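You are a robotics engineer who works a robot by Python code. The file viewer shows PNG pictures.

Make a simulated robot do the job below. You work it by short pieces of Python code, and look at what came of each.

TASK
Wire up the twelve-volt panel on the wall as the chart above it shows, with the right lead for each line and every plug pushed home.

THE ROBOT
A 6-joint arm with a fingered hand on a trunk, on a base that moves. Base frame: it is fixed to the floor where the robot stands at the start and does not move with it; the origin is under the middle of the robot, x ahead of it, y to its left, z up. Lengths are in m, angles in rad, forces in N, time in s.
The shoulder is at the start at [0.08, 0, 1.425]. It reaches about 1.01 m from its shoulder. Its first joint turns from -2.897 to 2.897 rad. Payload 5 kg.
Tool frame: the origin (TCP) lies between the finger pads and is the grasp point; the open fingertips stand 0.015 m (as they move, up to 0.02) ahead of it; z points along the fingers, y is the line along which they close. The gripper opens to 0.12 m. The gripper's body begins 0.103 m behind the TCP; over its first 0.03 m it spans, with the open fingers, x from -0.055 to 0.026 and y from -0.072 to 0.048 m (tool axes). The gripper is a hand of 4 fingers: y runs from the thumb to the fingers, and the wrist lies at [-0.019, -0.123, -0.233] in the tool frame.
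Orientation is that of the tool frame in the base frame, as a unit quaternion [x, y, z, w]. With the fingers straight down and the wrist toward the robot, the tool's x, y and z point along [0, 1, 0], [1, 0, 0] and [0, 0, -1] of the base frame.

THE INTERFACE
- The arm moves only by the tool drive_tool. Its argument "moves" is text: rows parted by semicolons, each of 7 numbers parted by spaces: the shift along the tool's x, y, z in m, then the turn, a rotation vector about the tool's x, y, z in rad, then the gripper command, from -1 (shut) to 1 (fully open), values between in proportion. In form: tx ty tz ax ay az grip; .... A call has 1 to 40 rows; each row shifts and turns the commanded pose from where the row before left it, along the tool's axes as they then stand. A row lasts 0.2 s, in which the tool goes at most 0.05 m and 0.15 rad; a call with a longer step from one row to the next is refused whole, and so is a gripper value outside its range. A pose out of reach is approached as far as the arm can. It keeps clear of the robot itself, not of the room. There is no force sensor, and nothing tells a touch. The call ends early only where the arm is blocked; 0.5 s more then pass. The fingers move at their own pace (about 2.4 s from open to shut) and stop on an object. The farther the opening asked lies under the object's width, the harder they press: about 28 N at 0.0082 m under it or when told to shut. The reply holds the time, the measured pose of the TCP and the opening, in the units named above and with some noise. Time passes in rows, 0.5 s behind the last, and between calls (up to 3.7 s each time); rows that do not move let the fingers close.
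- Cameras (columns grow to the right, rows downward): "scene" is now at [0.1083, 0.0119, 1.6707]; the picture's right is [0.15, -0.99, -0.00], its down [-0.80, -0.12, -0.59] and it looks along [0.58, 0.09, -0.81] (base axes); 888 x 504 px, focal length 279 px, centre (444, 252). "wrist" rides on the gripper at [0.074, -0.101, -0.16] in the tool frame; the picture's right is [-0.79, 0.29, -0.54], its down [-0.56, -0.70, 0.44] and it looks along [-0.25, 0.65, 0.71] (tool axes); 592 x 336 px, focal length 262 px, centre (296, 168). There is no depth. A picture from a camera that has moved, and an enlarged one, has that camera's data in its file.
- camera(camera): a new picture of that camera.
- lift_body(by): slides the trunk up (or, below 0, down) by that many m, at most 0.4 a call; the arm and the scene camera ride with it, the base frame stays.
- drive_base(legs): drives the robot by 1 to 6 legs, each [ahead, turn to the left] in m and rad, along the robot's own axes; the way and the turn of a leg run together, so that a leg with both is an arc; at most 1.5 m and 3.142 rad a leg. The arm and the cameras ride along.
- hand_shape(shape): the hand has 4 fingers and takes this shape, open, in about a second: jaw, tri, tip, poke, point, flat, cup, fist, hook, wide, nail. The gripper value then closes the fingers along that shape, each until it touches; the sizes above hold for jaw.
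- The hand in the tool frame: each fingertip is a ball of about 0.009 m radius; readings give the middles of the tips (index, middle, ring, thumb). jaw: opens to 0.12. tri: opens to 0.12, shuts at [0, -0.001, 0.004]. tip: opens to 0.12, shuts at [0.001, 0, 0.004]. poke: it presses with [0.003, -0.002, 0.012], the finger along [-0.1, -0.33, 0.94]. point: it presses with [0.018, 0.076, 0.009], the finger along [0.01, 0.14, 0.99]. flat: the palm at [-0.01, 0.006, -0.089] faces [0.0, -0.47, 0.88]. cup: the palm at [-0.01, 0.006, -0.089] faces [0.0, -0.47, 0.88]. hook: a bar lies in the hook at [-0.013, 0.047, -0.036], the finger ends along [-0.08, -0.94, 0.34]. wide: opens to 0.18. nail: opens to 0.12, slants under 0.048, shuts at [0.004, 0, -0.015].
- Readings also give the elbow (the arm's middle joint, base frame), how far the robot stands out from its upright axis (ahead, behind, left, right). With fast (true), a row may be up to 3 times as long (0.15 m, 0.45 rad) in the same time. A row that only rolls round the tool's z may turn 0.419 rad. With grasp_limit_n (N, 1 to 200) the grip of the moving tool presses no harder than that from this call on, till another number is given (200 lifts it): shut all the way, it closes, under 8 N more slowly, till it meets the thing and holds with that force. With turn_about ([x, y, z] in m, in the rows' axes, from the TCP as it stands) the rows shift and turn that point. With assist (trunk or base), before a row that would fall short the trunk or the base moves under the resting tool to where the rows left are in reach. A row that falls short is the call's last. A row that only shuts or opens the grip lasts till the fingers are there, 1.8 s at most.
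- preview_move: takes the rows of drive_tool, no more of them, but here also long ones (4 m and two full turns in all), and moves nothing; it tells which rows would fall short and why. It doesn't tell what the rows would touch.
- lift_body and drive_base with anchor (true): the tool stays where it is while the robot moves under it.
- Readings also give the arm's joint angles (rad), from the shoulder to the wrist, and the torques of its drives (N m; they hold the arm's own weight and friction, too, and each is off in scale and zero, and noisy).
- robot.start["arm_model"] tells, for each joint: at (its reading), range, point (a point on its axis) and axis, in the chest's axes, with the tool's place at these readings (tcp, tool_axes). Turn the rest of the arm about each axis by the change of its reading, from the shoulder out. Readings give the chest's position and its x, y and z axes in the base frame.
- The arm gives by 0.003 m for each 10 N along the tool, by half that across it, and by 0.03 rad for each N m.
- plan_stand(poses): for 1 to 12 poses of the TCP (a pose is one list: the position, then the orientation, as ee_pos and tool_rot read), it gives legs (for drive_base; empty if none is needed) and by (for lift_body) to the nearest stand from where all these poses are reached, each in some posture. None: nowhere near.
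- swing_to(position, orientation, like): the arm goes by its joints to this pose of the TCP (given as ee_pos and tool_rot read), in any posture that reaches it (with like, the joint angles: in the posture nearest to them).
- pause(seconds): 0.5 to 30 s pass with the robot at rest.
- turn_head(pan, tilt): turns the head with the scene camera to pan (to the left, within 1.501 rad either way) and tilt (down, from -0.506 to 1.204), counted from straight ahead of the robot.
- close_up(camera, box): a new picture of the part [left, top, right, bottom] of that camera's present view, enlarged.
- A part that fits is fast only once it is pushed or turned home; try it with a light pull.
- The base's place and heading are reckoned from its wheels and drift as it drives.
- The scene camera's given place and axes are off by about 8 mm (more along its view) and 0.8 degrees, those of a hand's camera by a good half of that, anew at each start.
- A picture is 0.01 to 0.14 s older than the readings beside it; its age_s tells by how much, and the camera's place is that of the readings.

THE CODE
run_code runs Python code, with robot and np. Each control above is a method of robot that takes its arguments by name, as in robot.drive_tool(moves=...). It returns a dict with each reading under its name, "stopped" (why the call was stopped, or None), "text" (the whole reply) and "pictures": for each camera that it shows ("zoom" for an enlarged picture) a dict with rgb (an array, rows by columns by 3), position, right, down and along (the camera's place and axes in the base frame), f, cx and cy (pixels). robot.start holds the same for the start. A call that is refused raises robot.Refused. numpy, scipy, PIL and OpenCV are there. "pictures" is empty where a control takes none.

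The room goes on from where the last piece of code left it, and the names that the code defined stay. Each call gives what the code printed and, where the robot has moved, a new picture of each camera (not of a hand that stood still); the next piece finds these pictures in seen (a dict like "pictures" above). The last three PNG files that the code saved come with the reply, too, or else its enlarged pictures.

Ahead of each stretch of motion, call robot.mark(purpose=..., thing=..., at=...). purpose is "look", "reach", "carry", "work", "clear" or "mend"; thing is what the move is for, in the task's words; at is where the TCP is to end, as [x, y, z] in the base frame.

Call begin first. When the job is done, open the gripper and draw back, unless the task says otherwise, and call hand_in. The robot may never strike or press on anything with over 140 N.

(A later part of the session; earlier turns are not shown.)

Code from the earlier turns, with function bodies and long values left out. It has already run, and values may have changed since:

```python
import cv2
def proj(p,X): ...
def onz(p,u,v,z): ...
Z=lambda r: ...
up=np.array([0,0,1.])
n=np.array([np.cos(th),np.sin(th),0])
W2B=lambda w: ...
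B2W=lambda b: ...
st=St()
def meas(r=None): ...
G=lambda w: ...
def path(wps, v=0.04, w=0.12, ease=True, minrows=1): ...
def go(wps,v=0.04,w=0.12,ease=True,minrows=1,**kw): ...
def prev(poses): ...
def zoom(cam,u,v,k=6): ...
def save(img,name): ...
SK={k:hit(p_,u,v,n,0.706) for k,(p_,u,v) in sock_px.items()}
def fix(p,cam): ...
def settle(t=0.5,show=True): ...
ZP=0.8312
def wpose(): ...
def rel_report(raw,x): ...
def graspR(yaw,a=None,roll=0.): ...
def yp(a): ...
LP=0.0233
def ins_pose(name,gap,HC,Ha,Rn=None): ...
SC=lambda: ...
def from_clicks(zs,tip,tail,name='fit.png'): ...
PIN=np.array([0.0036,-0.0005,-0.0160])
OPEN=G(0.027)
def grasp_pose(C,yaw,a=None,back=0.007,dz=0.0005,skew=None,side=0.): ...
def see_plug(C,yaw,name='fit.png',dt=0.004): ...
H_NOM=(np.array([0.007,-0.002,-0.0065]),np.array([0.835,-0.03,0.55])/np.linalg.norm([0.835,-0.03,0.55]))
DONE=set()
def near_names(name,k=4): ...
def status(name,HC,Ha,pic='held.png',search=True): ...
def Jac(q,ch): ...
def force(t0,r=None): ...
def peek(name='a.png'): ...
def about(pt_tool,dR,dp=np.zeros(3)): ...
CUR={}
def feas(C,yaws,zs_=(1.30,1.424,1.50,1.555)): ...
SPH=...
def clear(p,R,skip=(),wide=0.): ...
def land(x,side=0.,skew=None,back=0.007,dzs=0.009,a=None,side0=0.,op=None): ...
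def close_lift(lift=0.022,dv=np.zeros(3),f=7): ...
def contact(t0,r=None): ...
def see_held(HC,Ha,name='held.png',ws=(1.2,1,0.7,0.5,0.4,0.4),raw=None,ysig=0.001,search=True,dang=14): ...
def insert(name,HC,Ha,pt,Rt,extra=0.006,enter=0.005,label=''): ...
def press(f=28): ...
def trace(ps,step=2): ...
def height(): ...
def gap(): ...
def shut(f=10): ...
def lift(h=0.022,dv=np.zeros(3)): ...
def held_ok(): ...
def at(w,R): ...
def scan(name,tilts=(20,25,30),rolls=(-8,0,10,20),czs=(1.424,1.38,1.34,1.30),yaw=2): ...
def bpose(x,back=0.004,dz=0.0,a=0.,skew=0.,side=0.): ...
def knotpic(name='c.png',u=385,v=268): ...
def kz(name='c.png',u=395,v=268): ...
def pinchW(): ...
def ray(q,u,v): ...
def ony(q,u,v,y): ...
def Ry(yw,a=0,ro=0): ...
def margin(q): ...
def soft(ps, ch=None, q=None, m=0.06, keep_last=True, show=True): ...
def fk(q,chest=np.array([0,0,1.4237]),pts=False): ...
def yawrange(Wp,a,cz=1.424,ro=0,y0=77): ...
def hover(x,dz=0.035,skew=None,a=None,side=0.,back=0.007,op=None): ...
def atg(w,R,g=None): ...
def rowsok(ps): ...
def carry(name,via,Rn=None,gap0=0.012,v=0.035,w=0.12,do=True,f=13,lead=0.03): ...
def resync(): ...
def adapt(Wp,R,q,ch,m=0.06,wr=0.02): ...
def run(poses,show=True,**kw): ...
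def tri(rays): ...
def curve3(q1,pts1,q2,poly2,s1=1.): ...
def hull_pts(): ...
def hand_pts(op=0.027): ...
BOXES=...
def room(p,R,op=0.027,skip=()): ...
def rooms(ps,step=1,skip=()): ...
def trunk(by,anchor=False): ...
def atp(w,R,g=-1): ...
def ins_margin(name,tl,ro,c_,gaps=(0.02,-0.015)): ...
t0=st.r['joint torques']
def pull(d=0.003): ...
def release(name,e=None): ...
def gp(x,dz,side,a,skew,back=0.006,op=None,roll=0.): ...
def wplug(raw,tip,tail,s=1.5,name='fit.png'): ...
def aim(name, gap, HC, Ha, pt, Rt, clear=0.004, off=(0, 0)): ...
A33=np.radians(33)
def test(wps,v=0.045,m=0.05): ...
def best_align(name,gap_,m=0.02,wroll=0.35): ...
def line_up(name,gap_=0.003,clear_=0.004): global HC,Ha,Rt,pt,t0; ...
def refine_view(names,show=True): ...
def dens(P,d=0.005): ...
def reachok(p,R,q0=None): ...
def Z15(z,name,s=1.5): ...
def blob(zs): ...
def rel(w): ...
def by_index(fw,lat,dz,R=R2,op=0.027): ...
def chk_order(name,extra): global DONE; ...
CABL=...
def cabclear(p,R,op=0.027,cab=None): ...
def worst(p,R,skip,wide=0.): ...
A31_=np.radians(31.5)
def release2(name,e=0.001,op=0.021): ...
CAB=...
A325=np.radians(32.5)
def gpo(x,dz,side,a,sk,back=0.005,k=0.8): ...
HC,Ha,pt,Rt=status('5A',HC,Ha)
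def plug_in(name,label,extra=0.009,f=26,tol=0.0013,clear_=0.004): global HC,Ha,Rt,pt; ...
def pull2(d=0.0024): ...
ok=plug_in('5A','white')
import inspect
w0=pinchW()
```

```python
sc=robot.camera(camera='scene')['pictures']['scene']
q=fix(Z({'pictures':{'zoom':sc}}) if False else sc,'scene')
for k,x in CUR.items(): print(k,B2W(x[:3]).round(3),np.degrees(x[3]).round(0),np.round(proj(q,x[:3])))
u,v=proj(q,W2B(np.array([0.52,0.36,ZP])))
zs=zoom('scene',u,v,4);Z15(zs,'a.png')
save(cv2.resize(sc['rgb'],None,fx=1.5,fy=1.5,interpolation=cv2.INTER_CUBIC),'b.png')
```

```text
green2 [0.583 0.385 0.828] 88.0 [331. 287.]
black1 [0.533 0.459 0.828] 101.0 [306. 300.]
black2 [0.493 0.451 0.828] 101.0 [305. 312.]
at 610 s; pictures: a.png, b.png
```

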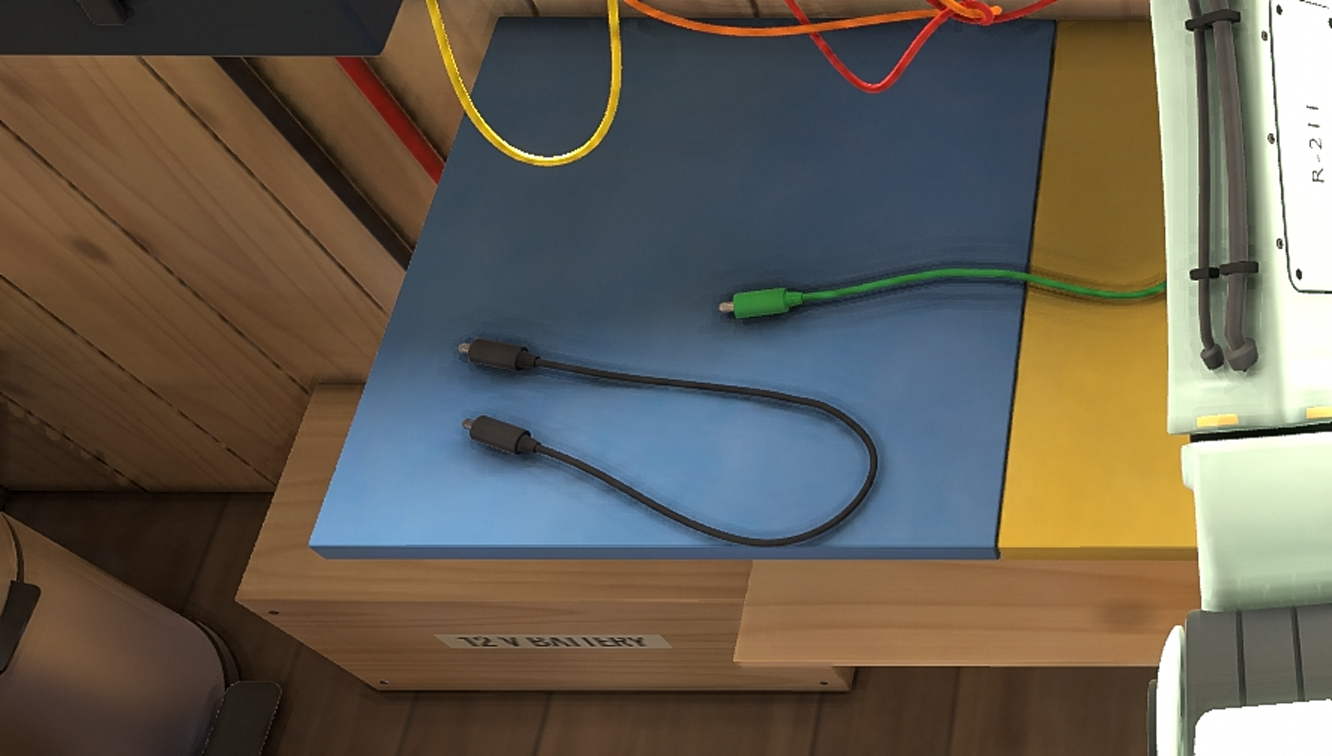

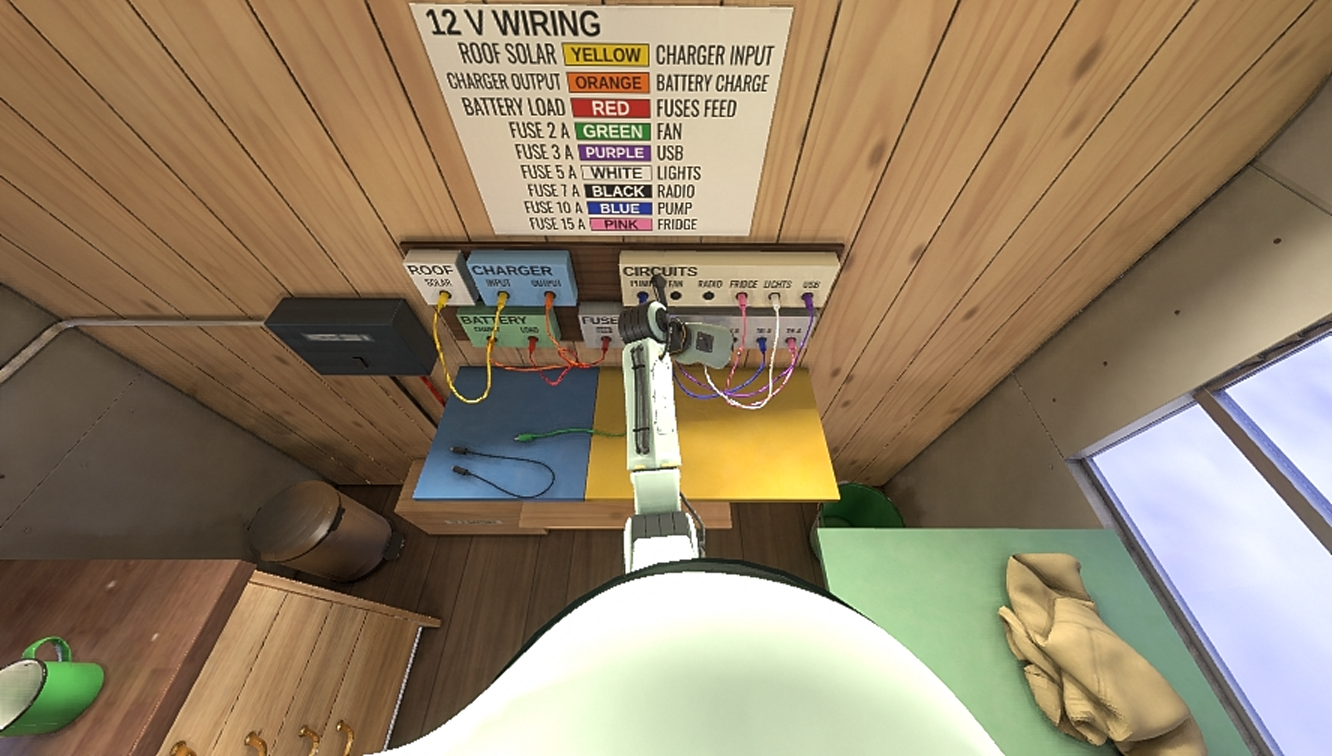

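```python
for k,(tip,tail) in dict(black1=((459,347),(540,361)),black2=((462,423),(540,449)),green2=((719,308),(803,298))).items():
    r=from_clicks(zs,np.array(tip)/1.5,np.array(tail)/1.5,k+'.png');x=r[0] if isinstance(r,tuple) else r
    CUR[k]=x;print(k,B2W(x[:3]).round(4),np.degrees(x[3]).round(1))
qz=fix(zs,'scene')
pts=[(540,361),(600,374),(700,386),(780,395),(830,408),(868,440),(873,475),(850,512),(810,535),(765,543),(720,535),(660,508),(600,474),(540,449)]
BK=np.array([B2W(onz(qz,u/1.5,v/1.5,0.8235)) for u,v in pts]);print(BK.round(3),np.linalg.norm(np.diff(BK,axis=0),axis=1).sum())
for k in ['FAN','RADIO','7A','5A','2A','PUMP','FRIDGE']: print(k,B2W(SK[k]).round(4))
```

```text
W [0.5335 0.4559 0.8281] yaw 79.0 pit -0.0 n [(63, 11)] med 0.23 sd [0.1 0.4 0. ] [0.9 0.1] dr -0.16
black1 [0.5335 0.4559 0.8281] 79.0
W [0.4857 0.441  0.8281] yaw 71.1 pit -0.0 n [(62, 11)] med 0.22 sd [0.1 0.4 0. ] [0.8 0.1] dr -0.17
black2 [0.4857 0.441  0.8281] 71.1
W [0.5663 0.3166 0.8281] yaw 98.0 pit -0.0 n [(62, 16)] med 0.12 sd [0.2 0.3 0. ] [1.  0.1] dr 0.02
green2 [0.5663 0.3166 0.8281] 98.0
[[0.532 0.434 0.824]
 [0.524 0.399 0.824]
 [0.517 0.342 0.824]
 [0.512 0.297 0.824]
 [0.504 0.268 0.824]
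 [0.486 0.244 0.824]
 [0.466 0.238 0.824]
 [0.445 0.247 0.824]
 [0.433 0.266 0.824]
 [0.429 0.289 0.824]
 [0.433 0.313 0.824]
 [0.447 0.348 0.824]
 [0.466 0.384 0.824]
 [0.48  0.42  0.824]] 0.42980794225390184
FAN [ 0.7241 -0.0198  1.1158]
RADIO [ 0.7241 -0.0837  1.1158]
7A [ 0.7241 -0.1476  0.9861]
5A [ 0.7241 -0.0836  0.9861]
2A [0.7241 0.044  0.9861]
PUMP [0.7241 0.0441 1.1158]
FRIDGE [ 0.7241 -0.1476  1.1158]
at 610 s; pictures: black1.png, black2.png, green2.png
```

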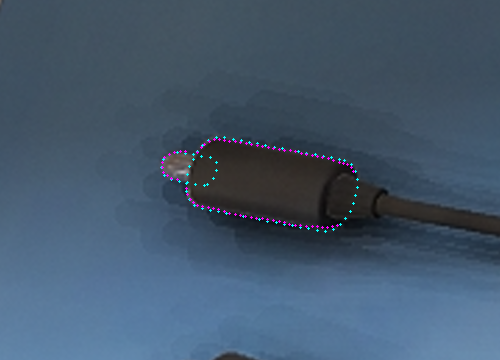

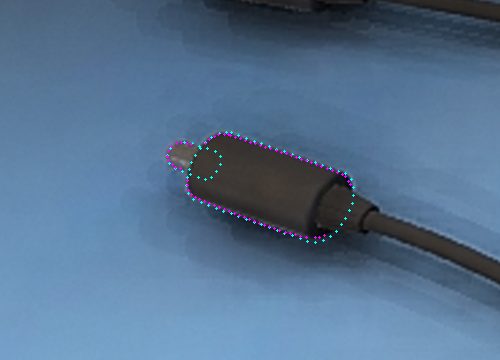

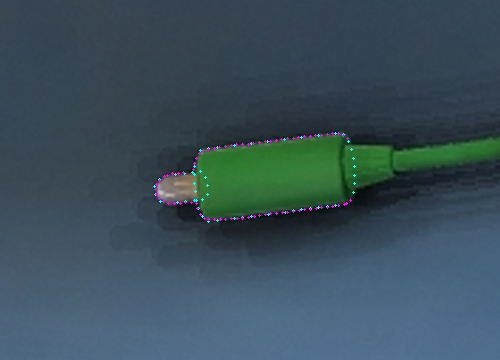

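```python
x=CUR['black2'];R0_=st.R.copy();w0=pinchW()
for sk in (0,5,10,15):
    for side in (0,0.006,0.012):
        p,R,g=gp(x,0.0005,side,A325,np.radians(sk),back=0.004)
        print(sk,side,clear(p,R,skip=('black2',),wide=0.0),cabclear(p,R,cab=CABL))
print(SPH)
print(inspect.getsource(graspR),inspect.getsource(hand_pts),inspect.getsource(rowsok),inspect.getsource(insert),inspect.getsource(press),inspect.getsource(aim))
```

```text
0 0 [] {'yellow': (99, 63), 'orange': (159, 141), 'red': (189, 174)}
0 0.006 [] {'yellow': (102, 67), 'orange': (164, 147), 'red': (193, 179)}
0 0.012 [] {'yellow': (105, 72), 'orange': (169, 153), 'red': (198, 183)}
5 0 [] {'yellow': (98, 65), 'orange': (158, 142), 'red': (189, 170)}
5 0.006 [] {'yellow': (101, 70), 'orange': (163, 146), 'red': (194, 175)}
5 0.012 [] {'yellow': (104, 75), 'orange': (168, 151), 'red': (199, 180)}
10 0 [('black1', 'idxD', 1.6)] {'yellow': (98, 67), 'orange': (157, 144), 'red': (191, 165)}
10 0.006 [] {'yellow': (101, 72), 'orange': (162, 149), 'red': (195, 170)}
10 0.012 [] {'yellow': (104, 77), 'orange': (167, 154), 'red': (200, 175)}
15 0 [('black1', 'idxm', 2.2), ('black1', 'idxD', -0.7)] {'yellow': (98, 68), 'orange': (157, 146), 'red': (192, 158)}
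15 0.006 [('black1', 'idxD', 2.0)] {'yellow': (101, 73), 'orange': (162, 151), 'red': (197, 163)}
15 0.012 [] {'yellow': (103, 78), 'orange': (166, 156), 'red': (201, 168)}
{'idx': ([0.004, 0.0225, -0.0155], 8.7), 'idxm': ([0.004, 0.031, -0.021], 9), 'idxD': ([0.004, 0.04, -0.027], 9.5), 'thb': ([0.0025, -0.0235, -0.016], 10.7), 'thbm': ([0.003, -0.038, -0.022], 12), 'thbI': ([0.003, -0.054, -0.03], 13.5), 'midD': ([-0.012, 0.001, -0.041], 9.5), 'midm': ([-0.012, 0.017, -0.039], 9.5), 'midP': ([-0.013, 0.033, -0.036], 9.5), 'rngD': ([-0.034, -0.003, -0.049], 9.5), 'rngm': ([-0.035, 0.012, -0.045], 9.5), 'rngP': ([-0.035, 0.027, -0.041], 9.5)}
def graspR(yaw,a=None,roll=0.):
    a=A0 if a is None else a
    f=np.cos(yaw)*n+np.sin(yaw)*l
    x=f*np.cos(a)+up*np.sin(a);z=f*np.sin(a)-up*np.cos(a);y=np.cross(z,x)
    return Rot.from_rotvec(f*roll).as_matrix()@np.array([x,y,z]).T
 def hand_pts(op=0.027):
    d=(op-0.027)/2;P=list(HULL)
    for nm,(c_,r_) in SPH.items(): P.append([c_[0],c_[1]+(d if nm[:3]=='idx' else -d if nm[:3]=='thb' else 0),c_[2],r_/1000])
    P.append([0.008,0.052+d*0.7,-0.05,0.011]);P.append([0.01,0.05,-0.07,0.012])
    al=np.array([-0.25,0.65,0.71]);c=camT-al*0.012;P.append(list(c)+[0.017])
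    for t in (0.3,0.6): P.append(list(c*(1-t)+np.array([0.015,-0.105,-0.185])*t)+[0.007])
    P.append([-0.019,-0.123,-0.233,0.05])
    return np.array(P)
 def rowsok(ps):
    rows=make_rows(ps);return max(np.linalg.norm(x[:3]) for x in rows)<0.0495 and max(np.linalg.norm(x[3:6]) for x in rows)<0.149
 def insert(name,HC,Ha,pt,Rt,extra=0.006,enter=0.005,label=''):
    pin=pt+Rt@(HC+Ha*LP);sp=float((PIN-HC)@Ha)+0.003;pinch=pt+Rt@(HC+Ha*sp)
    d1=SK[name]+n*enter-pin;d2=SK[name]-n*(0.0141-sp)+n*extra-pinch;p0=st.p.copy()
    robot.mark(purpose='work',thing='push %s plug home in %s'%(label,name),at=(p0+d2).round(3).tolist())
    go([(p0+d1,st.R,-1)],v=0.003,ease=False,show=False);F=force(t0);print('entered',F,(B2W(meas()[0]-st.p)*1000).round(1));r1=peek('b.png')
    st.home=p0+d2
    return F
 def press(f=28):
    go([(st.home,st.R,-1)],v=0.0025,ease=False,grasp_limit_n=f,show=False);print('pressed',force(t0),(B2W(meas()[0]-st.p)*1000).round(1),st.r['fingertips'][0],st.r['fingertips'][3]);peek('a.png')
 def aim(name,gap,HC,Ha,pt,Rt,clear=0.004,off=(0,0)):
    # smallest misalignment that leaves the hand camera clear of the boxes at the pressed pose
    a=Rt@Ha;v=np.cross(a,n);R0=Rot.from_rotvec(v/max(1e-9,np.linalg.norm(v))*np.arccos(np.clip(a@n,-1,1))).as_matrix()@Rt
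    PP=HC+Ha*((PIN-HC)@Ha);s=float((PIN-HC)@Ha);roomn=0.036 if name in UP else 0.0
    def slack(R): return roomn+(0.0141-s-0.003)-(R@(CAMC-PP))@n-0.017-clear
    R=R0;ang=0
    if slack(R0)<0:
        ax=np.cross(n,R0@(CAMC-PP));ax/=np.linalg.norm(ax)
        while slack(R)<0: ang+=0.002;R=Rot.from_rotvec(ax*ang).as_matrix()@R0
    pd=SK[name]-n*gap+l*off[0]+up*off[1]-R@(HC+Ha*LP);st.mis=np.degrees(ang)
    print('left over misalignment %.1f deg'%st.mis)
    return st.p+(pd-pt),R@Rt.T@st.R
at 610 s; pictures: none, as the robot has not moved
```

```python
DONE.add('5A');release2('5A')
R0_=st.R.copy();w0=pinchW();sk=np.radians(7)
hv=gp(x,0.022,0.002,A325,sk,back=0.004)
wps=[atg(w0+[-0.014,0,0.022],R0_,G(0.021)),atg(w0+[-0.08,0.01,0.035],R0_,OPEN),atg((0.555,-0.03,1.025),Ry(12,32),OPEN),atg((0.50,0.16,0.98),Ry(45,32.5),OPEN),atg((0.485,0.37,0.895),Ry(74,32.5),OPEN),hv]
ps1=path(wps[:2],v=0.015,w=0.1)
rooms(ps1,skip=('5A',))
go(wps[:2],v=0.015,w=0.1)
z=zoom('scene',*proj(fix(sc,'scene'),SK['5A']),4);Z15(z,'a.png')
ps=soft(path(wps[2:],v=0.04,w=0.12));rooms(ps)
print([min(min(v) for v in cabclear(p,R,cab=CABL).values()) for p,R,g in ps])
```

```text
tips apart 0.0412
clearances (mm,row) {'fuses': (8, 0), 'circuits': (8, 0), '3A': (11, 0), 'FRIDGE': (22, 1)}
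t 614.3 W [ 0.6312 -0.0759  1.0097] err mm [-1.   0.4 -1.2] rot err [ 0.0006  0.0016 -0.002 ] open 0.0259 q [-0.28  0.23  0.    1.94 -0.69 -1.77  1.7 ] chestz 1.4383
lean [0, 0, 0, 0, 0, 0, 0, 0, 0, 0, 0, 0, 0, 0, 0, 0, 0, 0] max dq [0.08 0.09 0.   0.11 0.03 0.07 0.05] end q [-1.08  0.12  0.    1.51 -0.47 -0.93  1.48]
clearances (mm,row) {}
[154, 152, 150, 134, 99, 102, 99, 89, 72, 52, 53, 65, 76, 60, 37, 34, 44, 56]
at 614 s; pictures: scene, wrist, a.png
```

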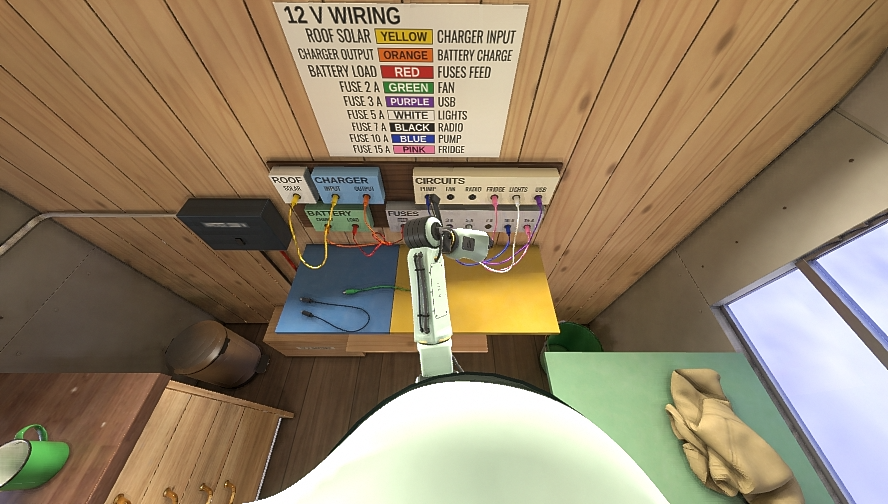

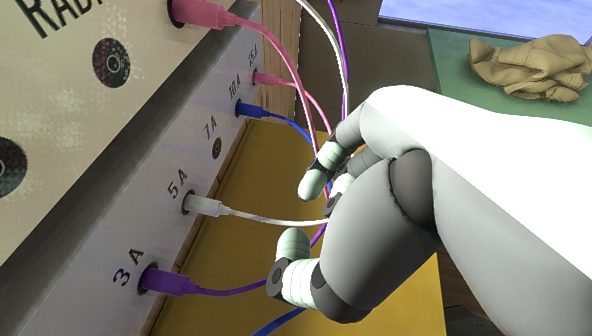

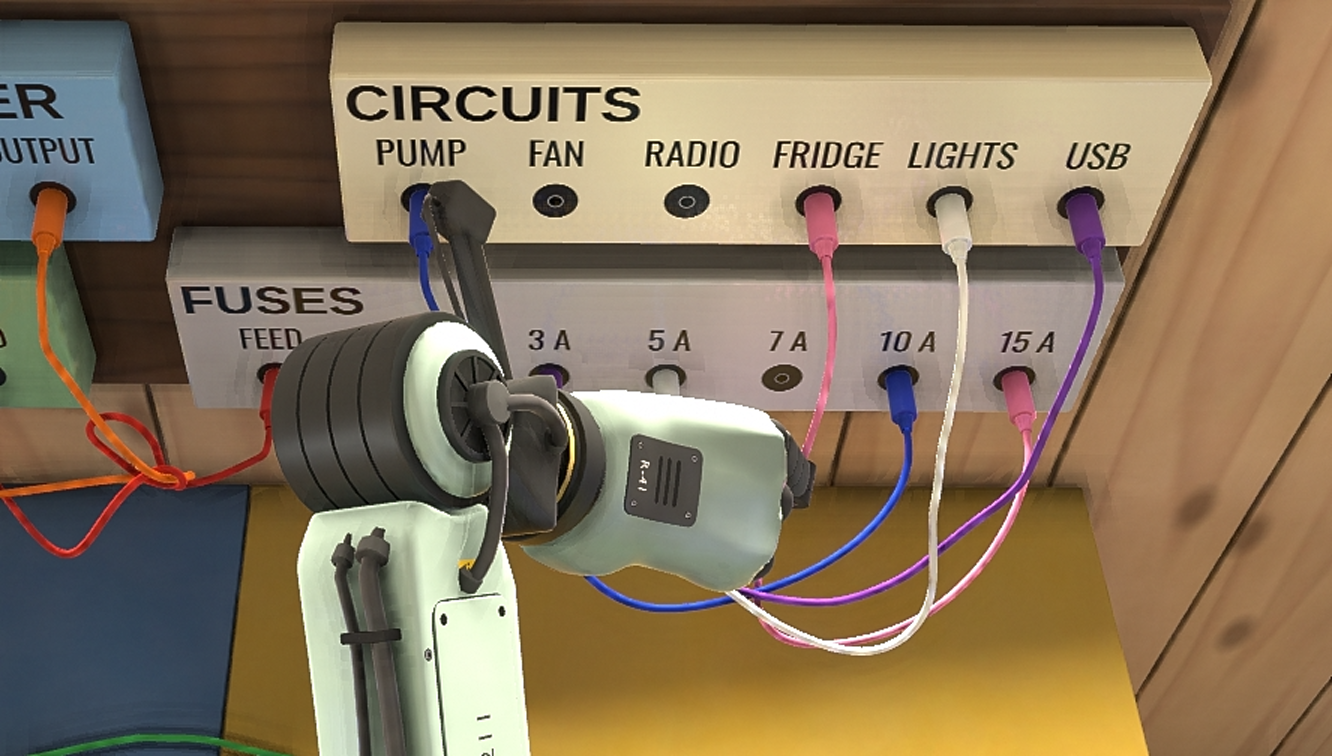

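```python
wps2=[atg((0.56,-0.055,1.027),Ry(8,32),OPEN),atg((0.495,0.16,0.98),Ry(45,32.5),OPEN),atg((0.483,0.37,0.895),Ry(74,32.5),OPEN),hv]
ps=soft(path(wps2,v=0.04,w=0.12));rooms(ps)
robot.mark(purpose='reach',thing='black lead, first plug',at=gp(x,0,0,A325,sk,back=0.004)[0].round(3).tolist())
run(ps);settle(0.5,False)
xw,raw2=see_plug(x[:3],x[3]);rel_report(raw2,xw)
p_,R_w=wpose();off=st.p+st.R@PIN-(p_+R_w@PIN);off[2]=0;print('off',B2W(off).round(4))
Z15(zoom('scene',*proj(fix(sc,'scene'),SK['5A']-n*0.05),4),'a.png')
```

```text
lean [0, 0, 0, 0, 0, 0, 0, 0, 0, 0, 0, 0, 0, 0, 0, 0, 0, 0] max dq [0.09 0.1  0.   0.12 0.04 0.07 0.06] end q [-1.08  0.12  0.    1.51 -0.47 -0.93  1.48]
clearances (mm,row) {}
t 618.6 W [0.4837 0.4442 0.8339] err mm [-0.4  1.  -0.7] rot err [-0.0081  0.0018  0.0048] open 0.026 q [-1.08  0.12  0.    1.52 -0.47 -0.93  1.47] chestz 1.4383
W [0.4848 0.4408 0.8281] yaw 71.6 pit -0.0 n [(73, 24)] med 0.29 sd [0.1 0.1 0. ] [0.3 0.1] dr -0.17
tip 0 fwd/left/up mm [  1.9 -18.8  19.4]
tip 3 fwd/left/up mm [-5.2 27.3 21.3]
off [ 0.0015 -0.0022  0.    ]
at 619 s; pictures: scene, wrist, fit.png, a.png
```

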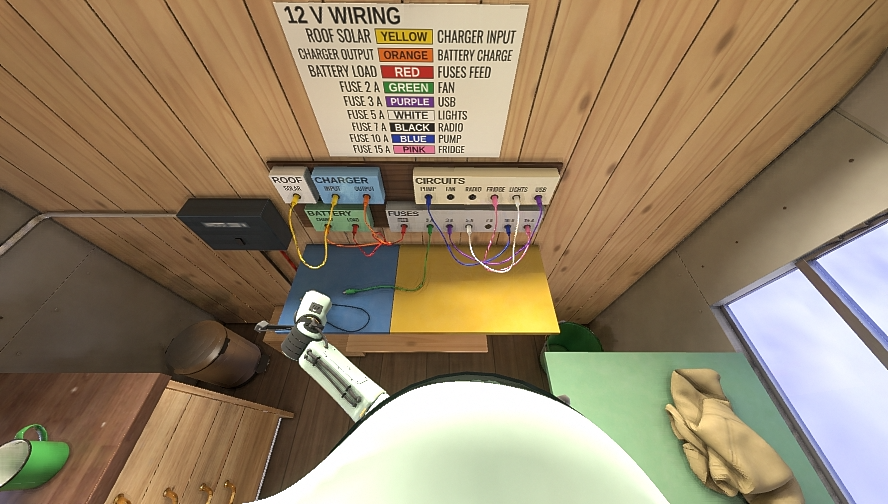

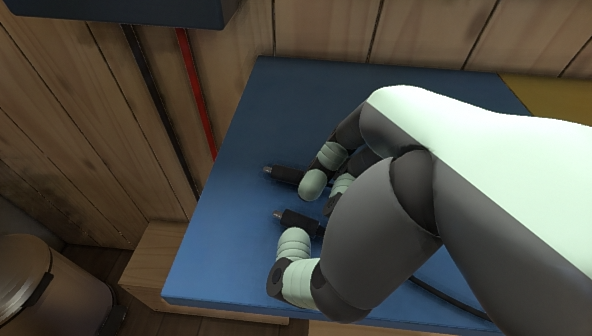

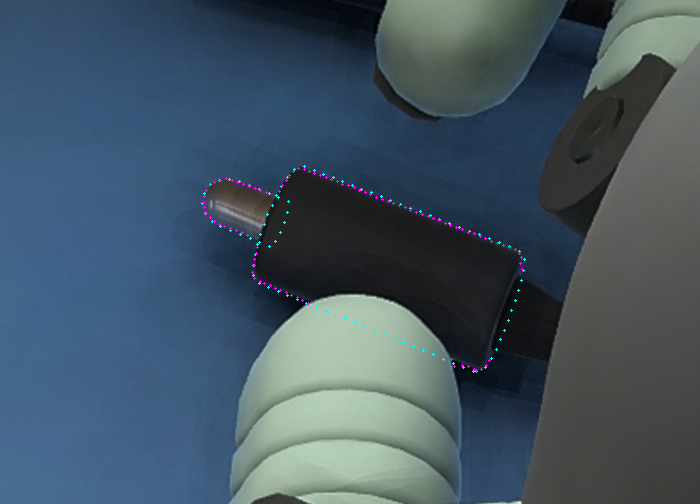

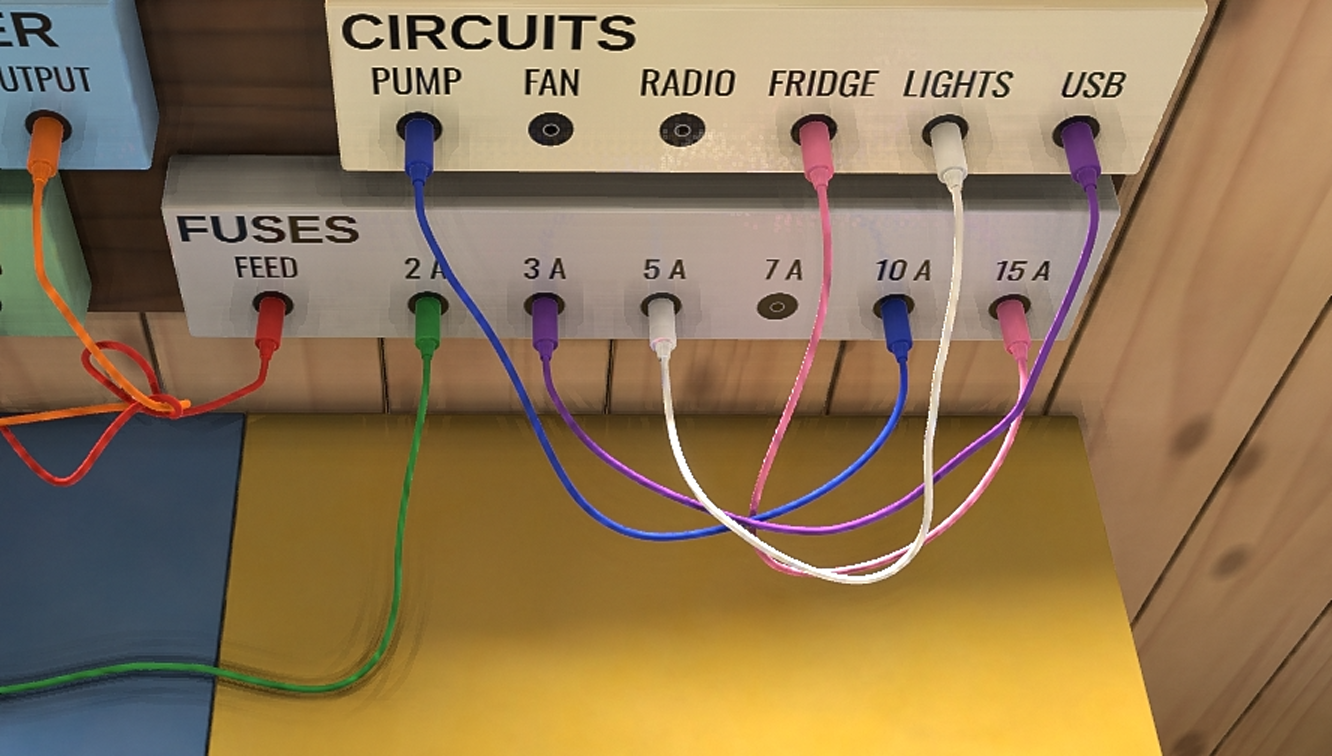

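```python
go([gpo(xw,0.008,0.002,A325,sk,back=0.004),gpo(xw,0.0003,0.001,A325,sk,back=0.004)],v=0.007,show=False)
h=height()
if h<4:
    ok=shut(10)
    if gap()>0.029:
        run([(st.p+up*0.0005*j,st.R,-1.0) for j in (1,2,3)],show=False);print(gap())
    HC,Ha=see_held(*H_NOM,'held.png');print('line z',((HC+Ha*((PIN-HC)@Ha))*1000).round(1))
```

```text
pinch height over plug axis 2.0 [-1.78, 12.19, -0.9, 8.2, -0.9, -0.3, -0.47]
shut 0.7 s, tips apart 33.5
tips apart 26.4
W [0.4794 0.443  0.828 ] yaw 81.1 pit -1.3 n [(50, 23)] med 0.43 sd [0.4 0.2 0.7] [0.9 1.3] dr -0.16
HC [  6.5  -4.  -10.9] tilt 33.4 skew -2.2 pin [26.  -4.9  1.9] ym -3.9 s -5.4 cam clear 25
line z [  2.   -3.8 -13.8]
at 622 s; pictures: scene, wrist, held.png
```

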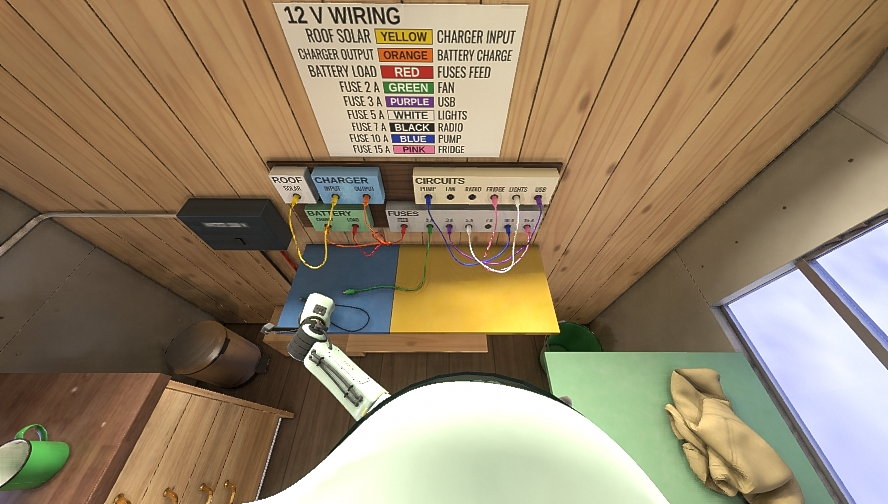

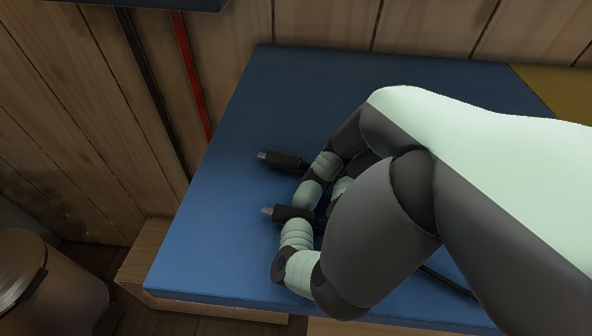

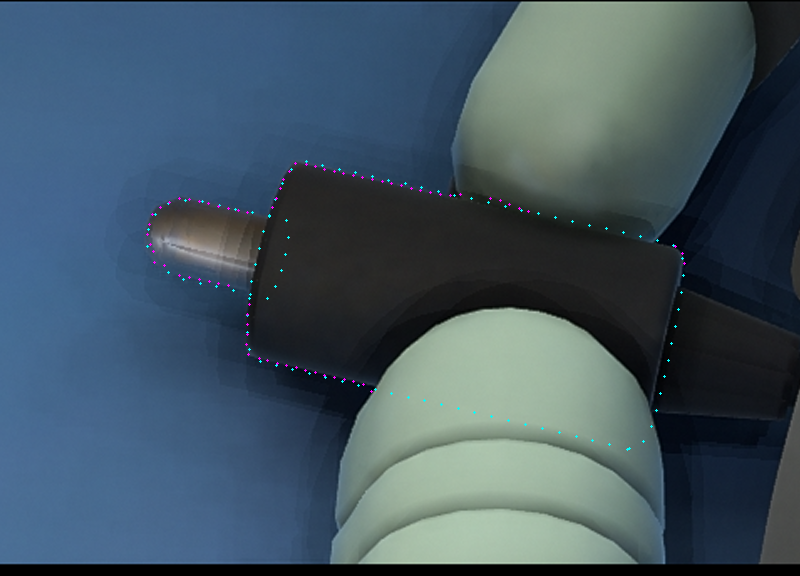

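```python
w0=pinchW();print(w0)
wpsA=[atg(w0+[0,-0.003,0.03],Ry(78,34),-1),atg((0.49,0.38,0.93),Ry(62,44),-1),atg((0.51,0.25,1.00),Ry(30,54),-1),atg((0.525,0.10,1.02),Ry(10,55),-1)]
ps=soft(path(wpsA,v=0.025,w=0.09),keep_last=False);rooms(ps)
print([min(min(v) for v in cabclear(p,R,cab=CABL).values()) for p,R,g in ps])
print([min(min(v) for v in cabclear(p,R,cab=CAB).values()) for p,R,g in ps])
print(prev(ps)[:200])
```

```text
[0.4838 0.4355 0.8299]
lean [0, 0, 0, 0, 0, 0, 0, 0, 0, 0, 0, 0, 0, 0, 0, 0, 0, 0, 0, 0, 0] max dq [0.04 0.03 0.   0.07 0.06 0.05 0.08] end q [-0.85 -0.14  0.    2.11 -1.02 -1.51  2.25]
clearances (mm,row) {}
[59, 48, 40, 34, 27, 29, 40, 52, 63, 70, 77, 72, 65, 76, 76, 77, 77, 81, 84, 86, 88]
[291, 283, 289, 293, 291, 286, 277, 263, 254, 247, 229, 212, 197, 180, 158, 134, 109, 92, 101, 99, 94]
every row is in reach
fingertips at the last pose, as now bent (base frame): [[0.508, 0.17, 1.019], [0.457, 0.167, 1.035], [0.438, 0.165, 1.021], [0.498, 0.194, 1.02]]
at 622 s; pictures: scene, wrist
```

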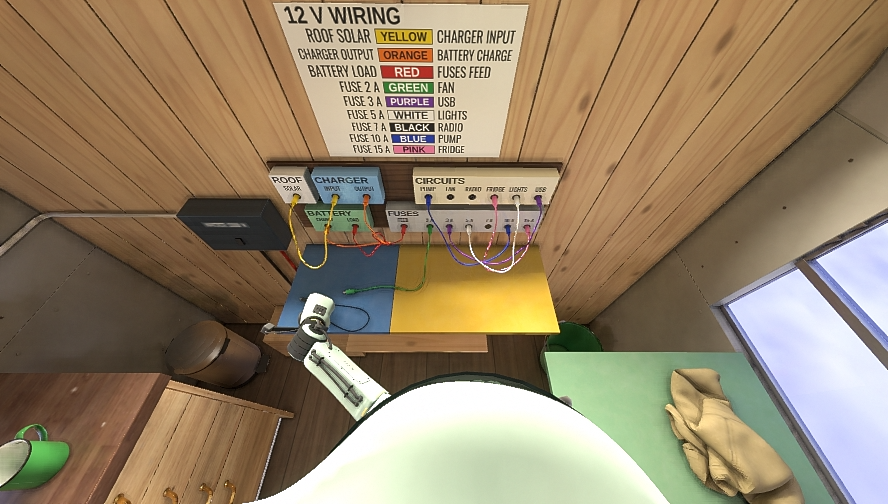

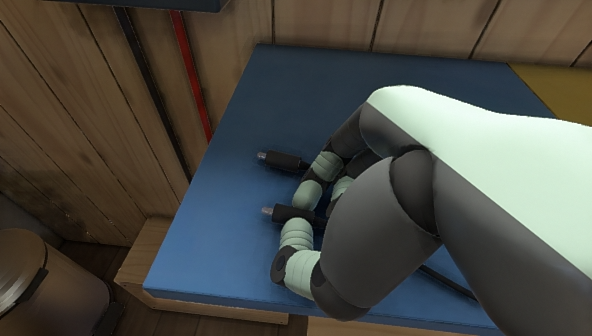

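```python
robot.mark(purpose='carry',thing='black plug to FUSE 7 A',at=ins_pose('7A',0.014,HC,Ha,Ry(0,31,0))[0].round(3).tolist())
run(ps,grasp_limit_n=14)
HC,Ha=see_held(HC,Ha,'held.png');print('line z',((HC+Ha*((PIN-HC)@Ha))*1000).round(1))
zs=zoom('scene',*proj(fix(sc,'scene'),W2B(np.array([0.52,0.26,ZP]))),3);Z15(zs,'a.png')
```

```text
t 626.8 W [0.5372 0.1018 1.0071] err mm [ 1.2  0.4 -0.8] rot err [-0.0036  0.008   0.0025] open 0.0048 q [-0.85 -0.14  0.    2.11 -1.01 -1.5   2.24] chestz 1.4377
W [0.5318 0.1049 1.0162] yaw 14.8 pit 27.0 n [(48, 26)] med 0.25 sd [0.5 0.3 0.6] [1.  1.3] dr -0.19
HC [ 6.3 -3.4 -8.7] tilt 27.5 skew -4.1 pin [26.9 -5.   2.1] ym -3.8 s -6.0 cam clear 6
line z [  1.   -2.9 -11.4]
at 627 s; pictures: scene, wrist, held.png, a.png
```

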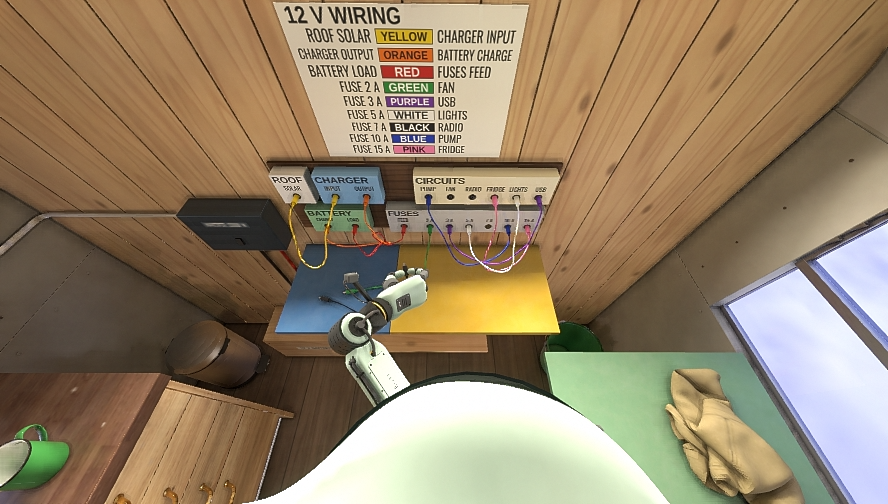

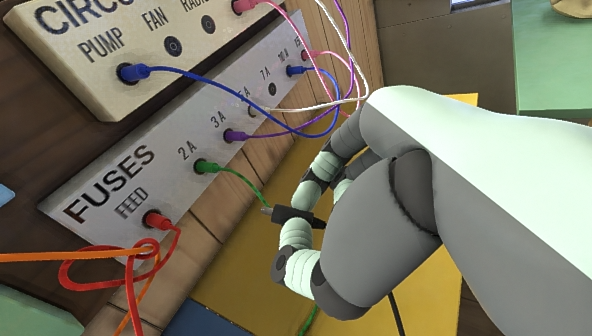

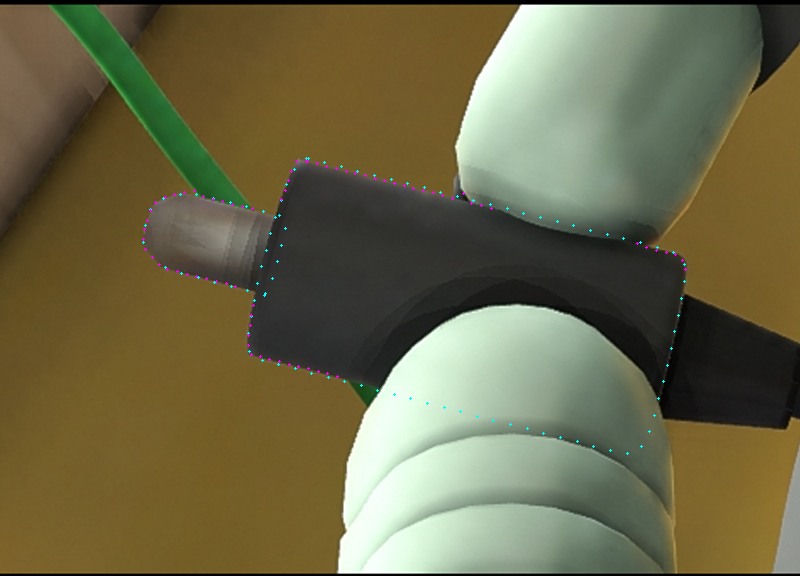

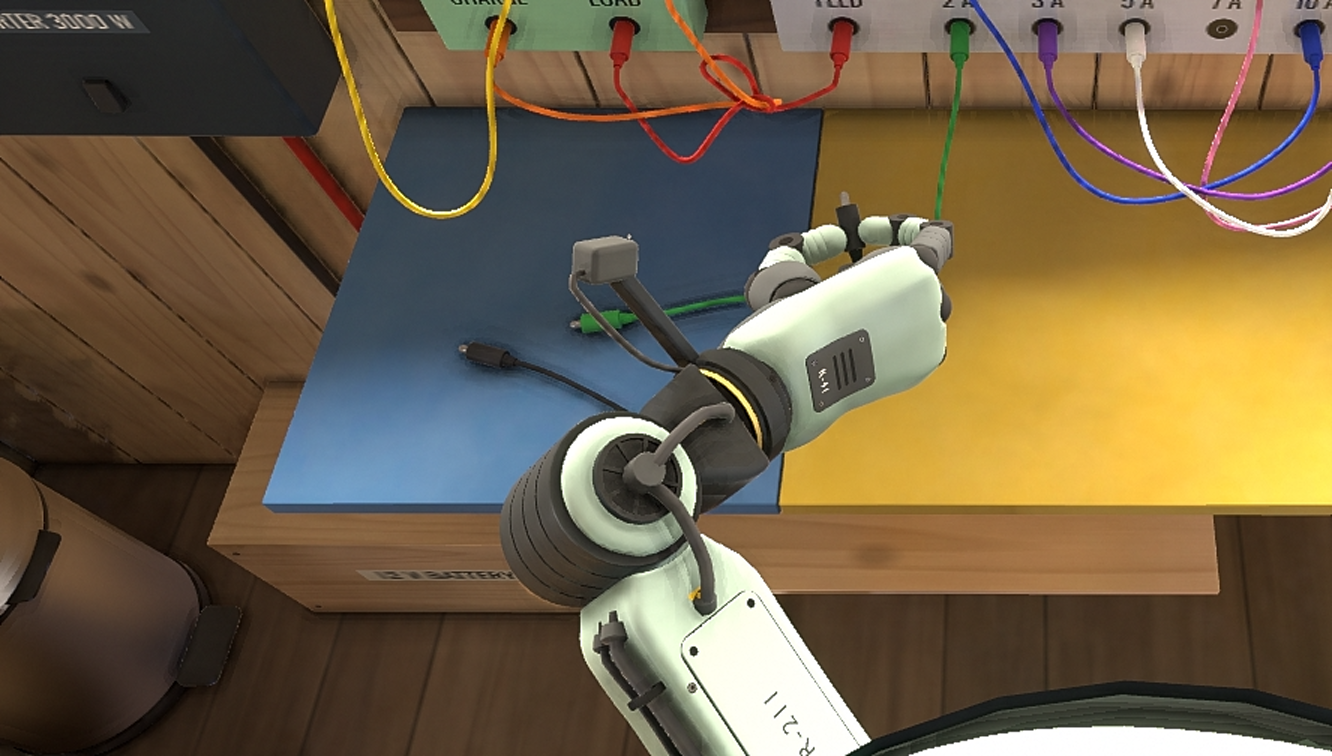

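```python
print(CAB['pink'][::4].round(3));print(BOXES)
for tl in (27.5,30):
  for ro in (-3,0,4,8):
    Ha_=np.array([np.cos(np.radians(tl)),-0.06,np.sin(np.radians(tl))]);Ha_/=np.linalg.norm(Ha_)
    p,R=ins_pose('7A',-0.009,HC,Ha_,Ry(0,31,ro))
    print(tl,ro,room(p,R,0.008),cabclear(p,R,0.008),ins_margin('7A',tl,ro,np.array(st.r['chest position'])))
zw=zoom('wrist',250,100,2);Z15(zw,'a.png',2)
```

```text
[[ 0.686 -0.148  1.116]
 [ 0.67  -0.15   1.103]
 [ 0.657 -0.15   1.088]
 [ 0.646 -0.149  1.072]
 [ 0.637 -0.146  1.054]
 [ 0.63  -0.142  1.036]
 [ 0.625 -0.138  1.017]
 [ 0.62  -0.133  0.998]
 [ 0.612 -0.128  0.98 ]
 [ 0.605 -0.126  0.962]
 [ 0.602 -0.131  0.941]
 [ 0.6   -0.138  0.923]
 [ 0.601 -0.151  0.909]
 [ 0.604 -0.171  0.9  ]
 [ 0.608 -0.19   0.901]
 [ 0.612 -0.21   0.906]
 [ 0.618 -0.228  0.912]
 [ 0.624 -0.244  0.92 ]
 [ 0.631 -0.259  0.934]
 [ 0.641 -0.27   0.949]
 [ 0.652 -0.273  0.962]
 [ 0.668 -0.275  0.974]]
{'fuses': ([0.724, -0.325, 0.959], [0.78, 0.176, 1.061]), 'battery': ([0.724, 0.238, 0.959], [0.78, 0.43, 1.061]), 'circuits': ([0.724, -0.322, 1.088], [0.78, 0.09, 1.19]), 'charger': ([0.724, 0.178, 1.088], [0.78, 0.475, 1.19]), 'board': ([0.762, -0.35, 0.94], [0.78, 0.5, 1.215]), 'wall': ([0.775, -1, 0], [0.9, 1, 2]), 'inverter': ([0.69, 0.555, 0.89], [0.78, 0.82, 1.056])}
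27.5 -3 {'fuses': 10, 'circuits': 4, '10A': 19, '5A': 5, 'FRIDGE': 19} {'blue': (20, 36), 'purple': (58, 24), 'pink': (21, -33)} 0.49
27.5 0 {'fuses': 10, 'circuits': 4, '10A': 18, '5A': 7, 'FRIDGE': 22} {'blue': (19, 35), 'purple': (57, 23), 'pink': (22, -35)} 0.47
27.5 4 {'fuses': 10, 'circuits': 4, '10A': 16, '5A': 10} {'blue': (18, 33), 'purple': (57, 21), 'pink': (22, -37)} 0.45
27.5 8 {'fuses': 10, 'circuits': 4, '10A': 14, '5A': 13, 'LIGHTS': 24} {'blue': (16, 31), 'purple': (56, 18), 'pink': (22, -39)} 0.43
30 -3 {'fuses': 10, 'circuits': 12, '10A': 19, '5A': 5, 'FRIDGE': 24} {'blue': (19, 32), 'purple': (57, 22), 'pink': (22, -33)} 0.53
30 0 {'fuses': 10, 'circuits': 12, '10A': 17, '5A': 7} {'blue': (18, 32), 'purple': (57, 20), 'pink': (22, -34)} 0.52
30 4 {'fuses': 10, 'circuits': 12, '10A': 16, '5A': 10} {'blue': (17, 30), 'purple': (56, 19), 'pink': (22, -37)} 0.49
30 8 {'fuses': 10, 'circuits': 12, '10A': 14, '5A': 13} {'blue': (16, 28), 'purple': (56, 18), 'pink': (22, -37)} 0.47
at 628 s; pictures: a.png
```

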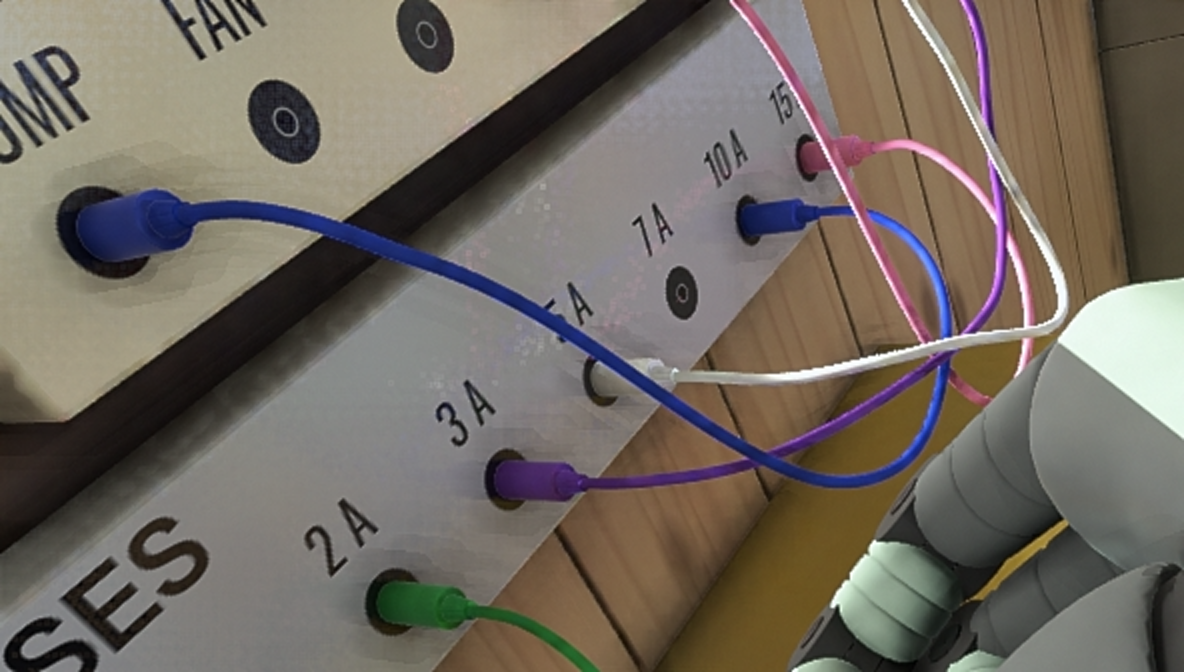

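```python
Ha=np.array([np.cos(np.radians(29)),-0.06,np.sin(np.radians(29))]);Ha/=np.linalg.norm(Ha)
via=[atg((0.533,-0.02,1.03),Ry(-3,46),-1),atg((0.582,-0.076,1.03),Ry(-8,34),-1),atg((0.648,-0.088,1.021),Ry(-9,30),-1),atg((0.665,-0.12,1.008),Ry(-6,29.5,2),-1)]
ps=carry('7A',via,Rn=Ry(0,30,3),gap0=0.014,lead=0.010,v=0.021,w=0.09,do=False)
rooms(ps)
for p,R,g in ps: print(B2W(p+R@PIN).round(3),cabclear(p,R,0.008))
```

```text
lean [0, 0, 0, 0, 0, 0, 0, 0, 0, 0, 0, 0, 0, 0, 0, 0, 0, 0, 0] max dq [0.07 0.07 0.   0.08 0.05 0.06 0.08] end q [-0.11  0.31  0.    1.71 -0.61 -1.56  1.63]
clearances (mm,row) {'5A': (12, 18), '10A': (19, 18)}
[0.525 0.091 1.021] {'blue': (96, 110), 'purple': (148, 144), 'pink': (195, 162)}
[0.526 0.074 1.023] {'blue': (89, 111), 'purple': (140, 143), 'pink': (183, 143)}
[0.526 0.054 1.025] {'blue': (81, 111), 'purple': (130, 138), 'pink': (170, 135)}
[0.528 0.034 1.027] {'blue': (74, 109), 'purple': (122, 138), 'pink': (155, 123)}
[0.529 0.015 1.029] {'blue': (68, 106), 'purple': (114, 142), 'pink': (142, 120)}
[ 0.531 -0.003  1.03 ] {'blue': (66, 100), 'purple': (108, 142), 'pink': (129, 119)}
[ 0.533 -0.02   1.03 ] {'blue': (63, 93), 'purple': (103, 136), 'pink': (119, 117)}
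[ 0.54  -0.038  1.03 ] {'blue': (56, 80), 'purple': (95, 126), 'pink': (104, 105)}
[ 0.554 -0.056  1.03 ] {'blue': (47, 64), 'purple': (81, 112), 'pink': (85, 91)}
[ 0.571 -0.07   1.03 ] {'blue': (36, 60), 'purple': (68, 100), 'pink': (66, 75)}
[ 0.588 -0.078  1.03 ] {'blue': (27, 55), 'purple': (57, 92), 'pink': (49, 62)}
[ 0.609 -0.081  1.028] {'blue': (22, 47), 'purple': (46, 86), 'pink': (31, 45)}
[ 0.631 -0.083  1.025] {'blue': (28, 37), 'purple': (38, 78), 'pink': (17, 30)}
[ 0.648 -0.088  1.021] {'blue': (40, 31), 'purple': (36, 71), 'pink': (3, 17)}
[ 0.658 -0.102  1.015] {'blue': (45, 34), 'purple': (37, 58), 'pink': (-7, 5)}
[ 0.665 -0.121  1.007] {'blue': (31, 40), 'purple': (37, 42), 'pink': (-1, -5)}
[ 0.668 -0.143  0.996] {'blue': (12, 45), 'purple': (27, 25), 'pink': (-8, -12)}
[ 0.672 -0.15   0.991] {'blue': (5, 45), 'purple': (27, 16), 'pink': (-1, -19)}
[ 0.681 -0.15   0.991] {'blue': (8, 41), 'purple': (35, 14), 'pink': (3, -23)}
at 628 s; pictures: none, as the robot has not moved
```

```python
via=[atg((0.533,-0.02,1.03),Ry(-3,46),-1),atg((0.582,-0.070,1.03),Ry(-8,34),-1),atg((0.650,-0.082,1.022),Ry(-9,30),-1),atg((0.666,-0.118,1.009),Ry(-6,29.5,2),-1)]
ps=carry('7A',via,Rn=Ry(0,30,3),gap0=0.014,lead=0.008,v=0.02,w=0.09,do=False)
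rooms(ps);run(ps,grasp_limit_n=14);settle(0.5,False)
HC,Ha,pt,Rt=status('7A',HC,Ha)
zs=zoom('scene',*proj(fix(sc,'scene'),W2B(np.array([0.58,0.0,0.9]))),2.5);Z15(zs,'a.png')
```

```text
lean [0, 0, 0, 0, 0, 0, 0, 0, 0, 0, 0, 0, 0, 0, 0, 0, 0, 0, 0, 0] max dq [0.06 0.07 0.   0.07 0.05 0.06 0.08] end q [-0.11  0.31  0.    1.71 -0.61 -1.56  1.63]
clearances (mm,row) {'5A': (12, 19), '10A': (19, 19)}
t 632.0 W [ 0.6862 -0.1495  0.9742] err mm [ 0.9  0.8 -1.1] rot err [-0.0068  0.0037  0.0003] open 0.0038 q [-0.12  0.31  0.    1.71 -0.62 -1.56  1.64] chestz 1.4377
sockets [('7A', np.float64(0.9))] shift [-0.6 -0.6 -0.2] vs cmd [-1.9 -0.3 -1.2]
W [ 0.6851 -0.147   0.9841] yaw 2.6 pit 2.0 n [(49, 26)] med 0.25 sd [0.2 0.4 0.8] [0.8 1.3] dr -0.22
HC [ 5.4 -3.4 -8.1] tilt 27.0 skew -6.1 pin [26.1 -5.9  2.4] ym -3.5 s -5.5 cam clear 1
PIN vs 7A fwd/left/up mm [-16.4   0.9  -1.3] yaw 2.5 pitch 2.0
at 633 s; pictures: scene, wrist, held.png, a.png
```

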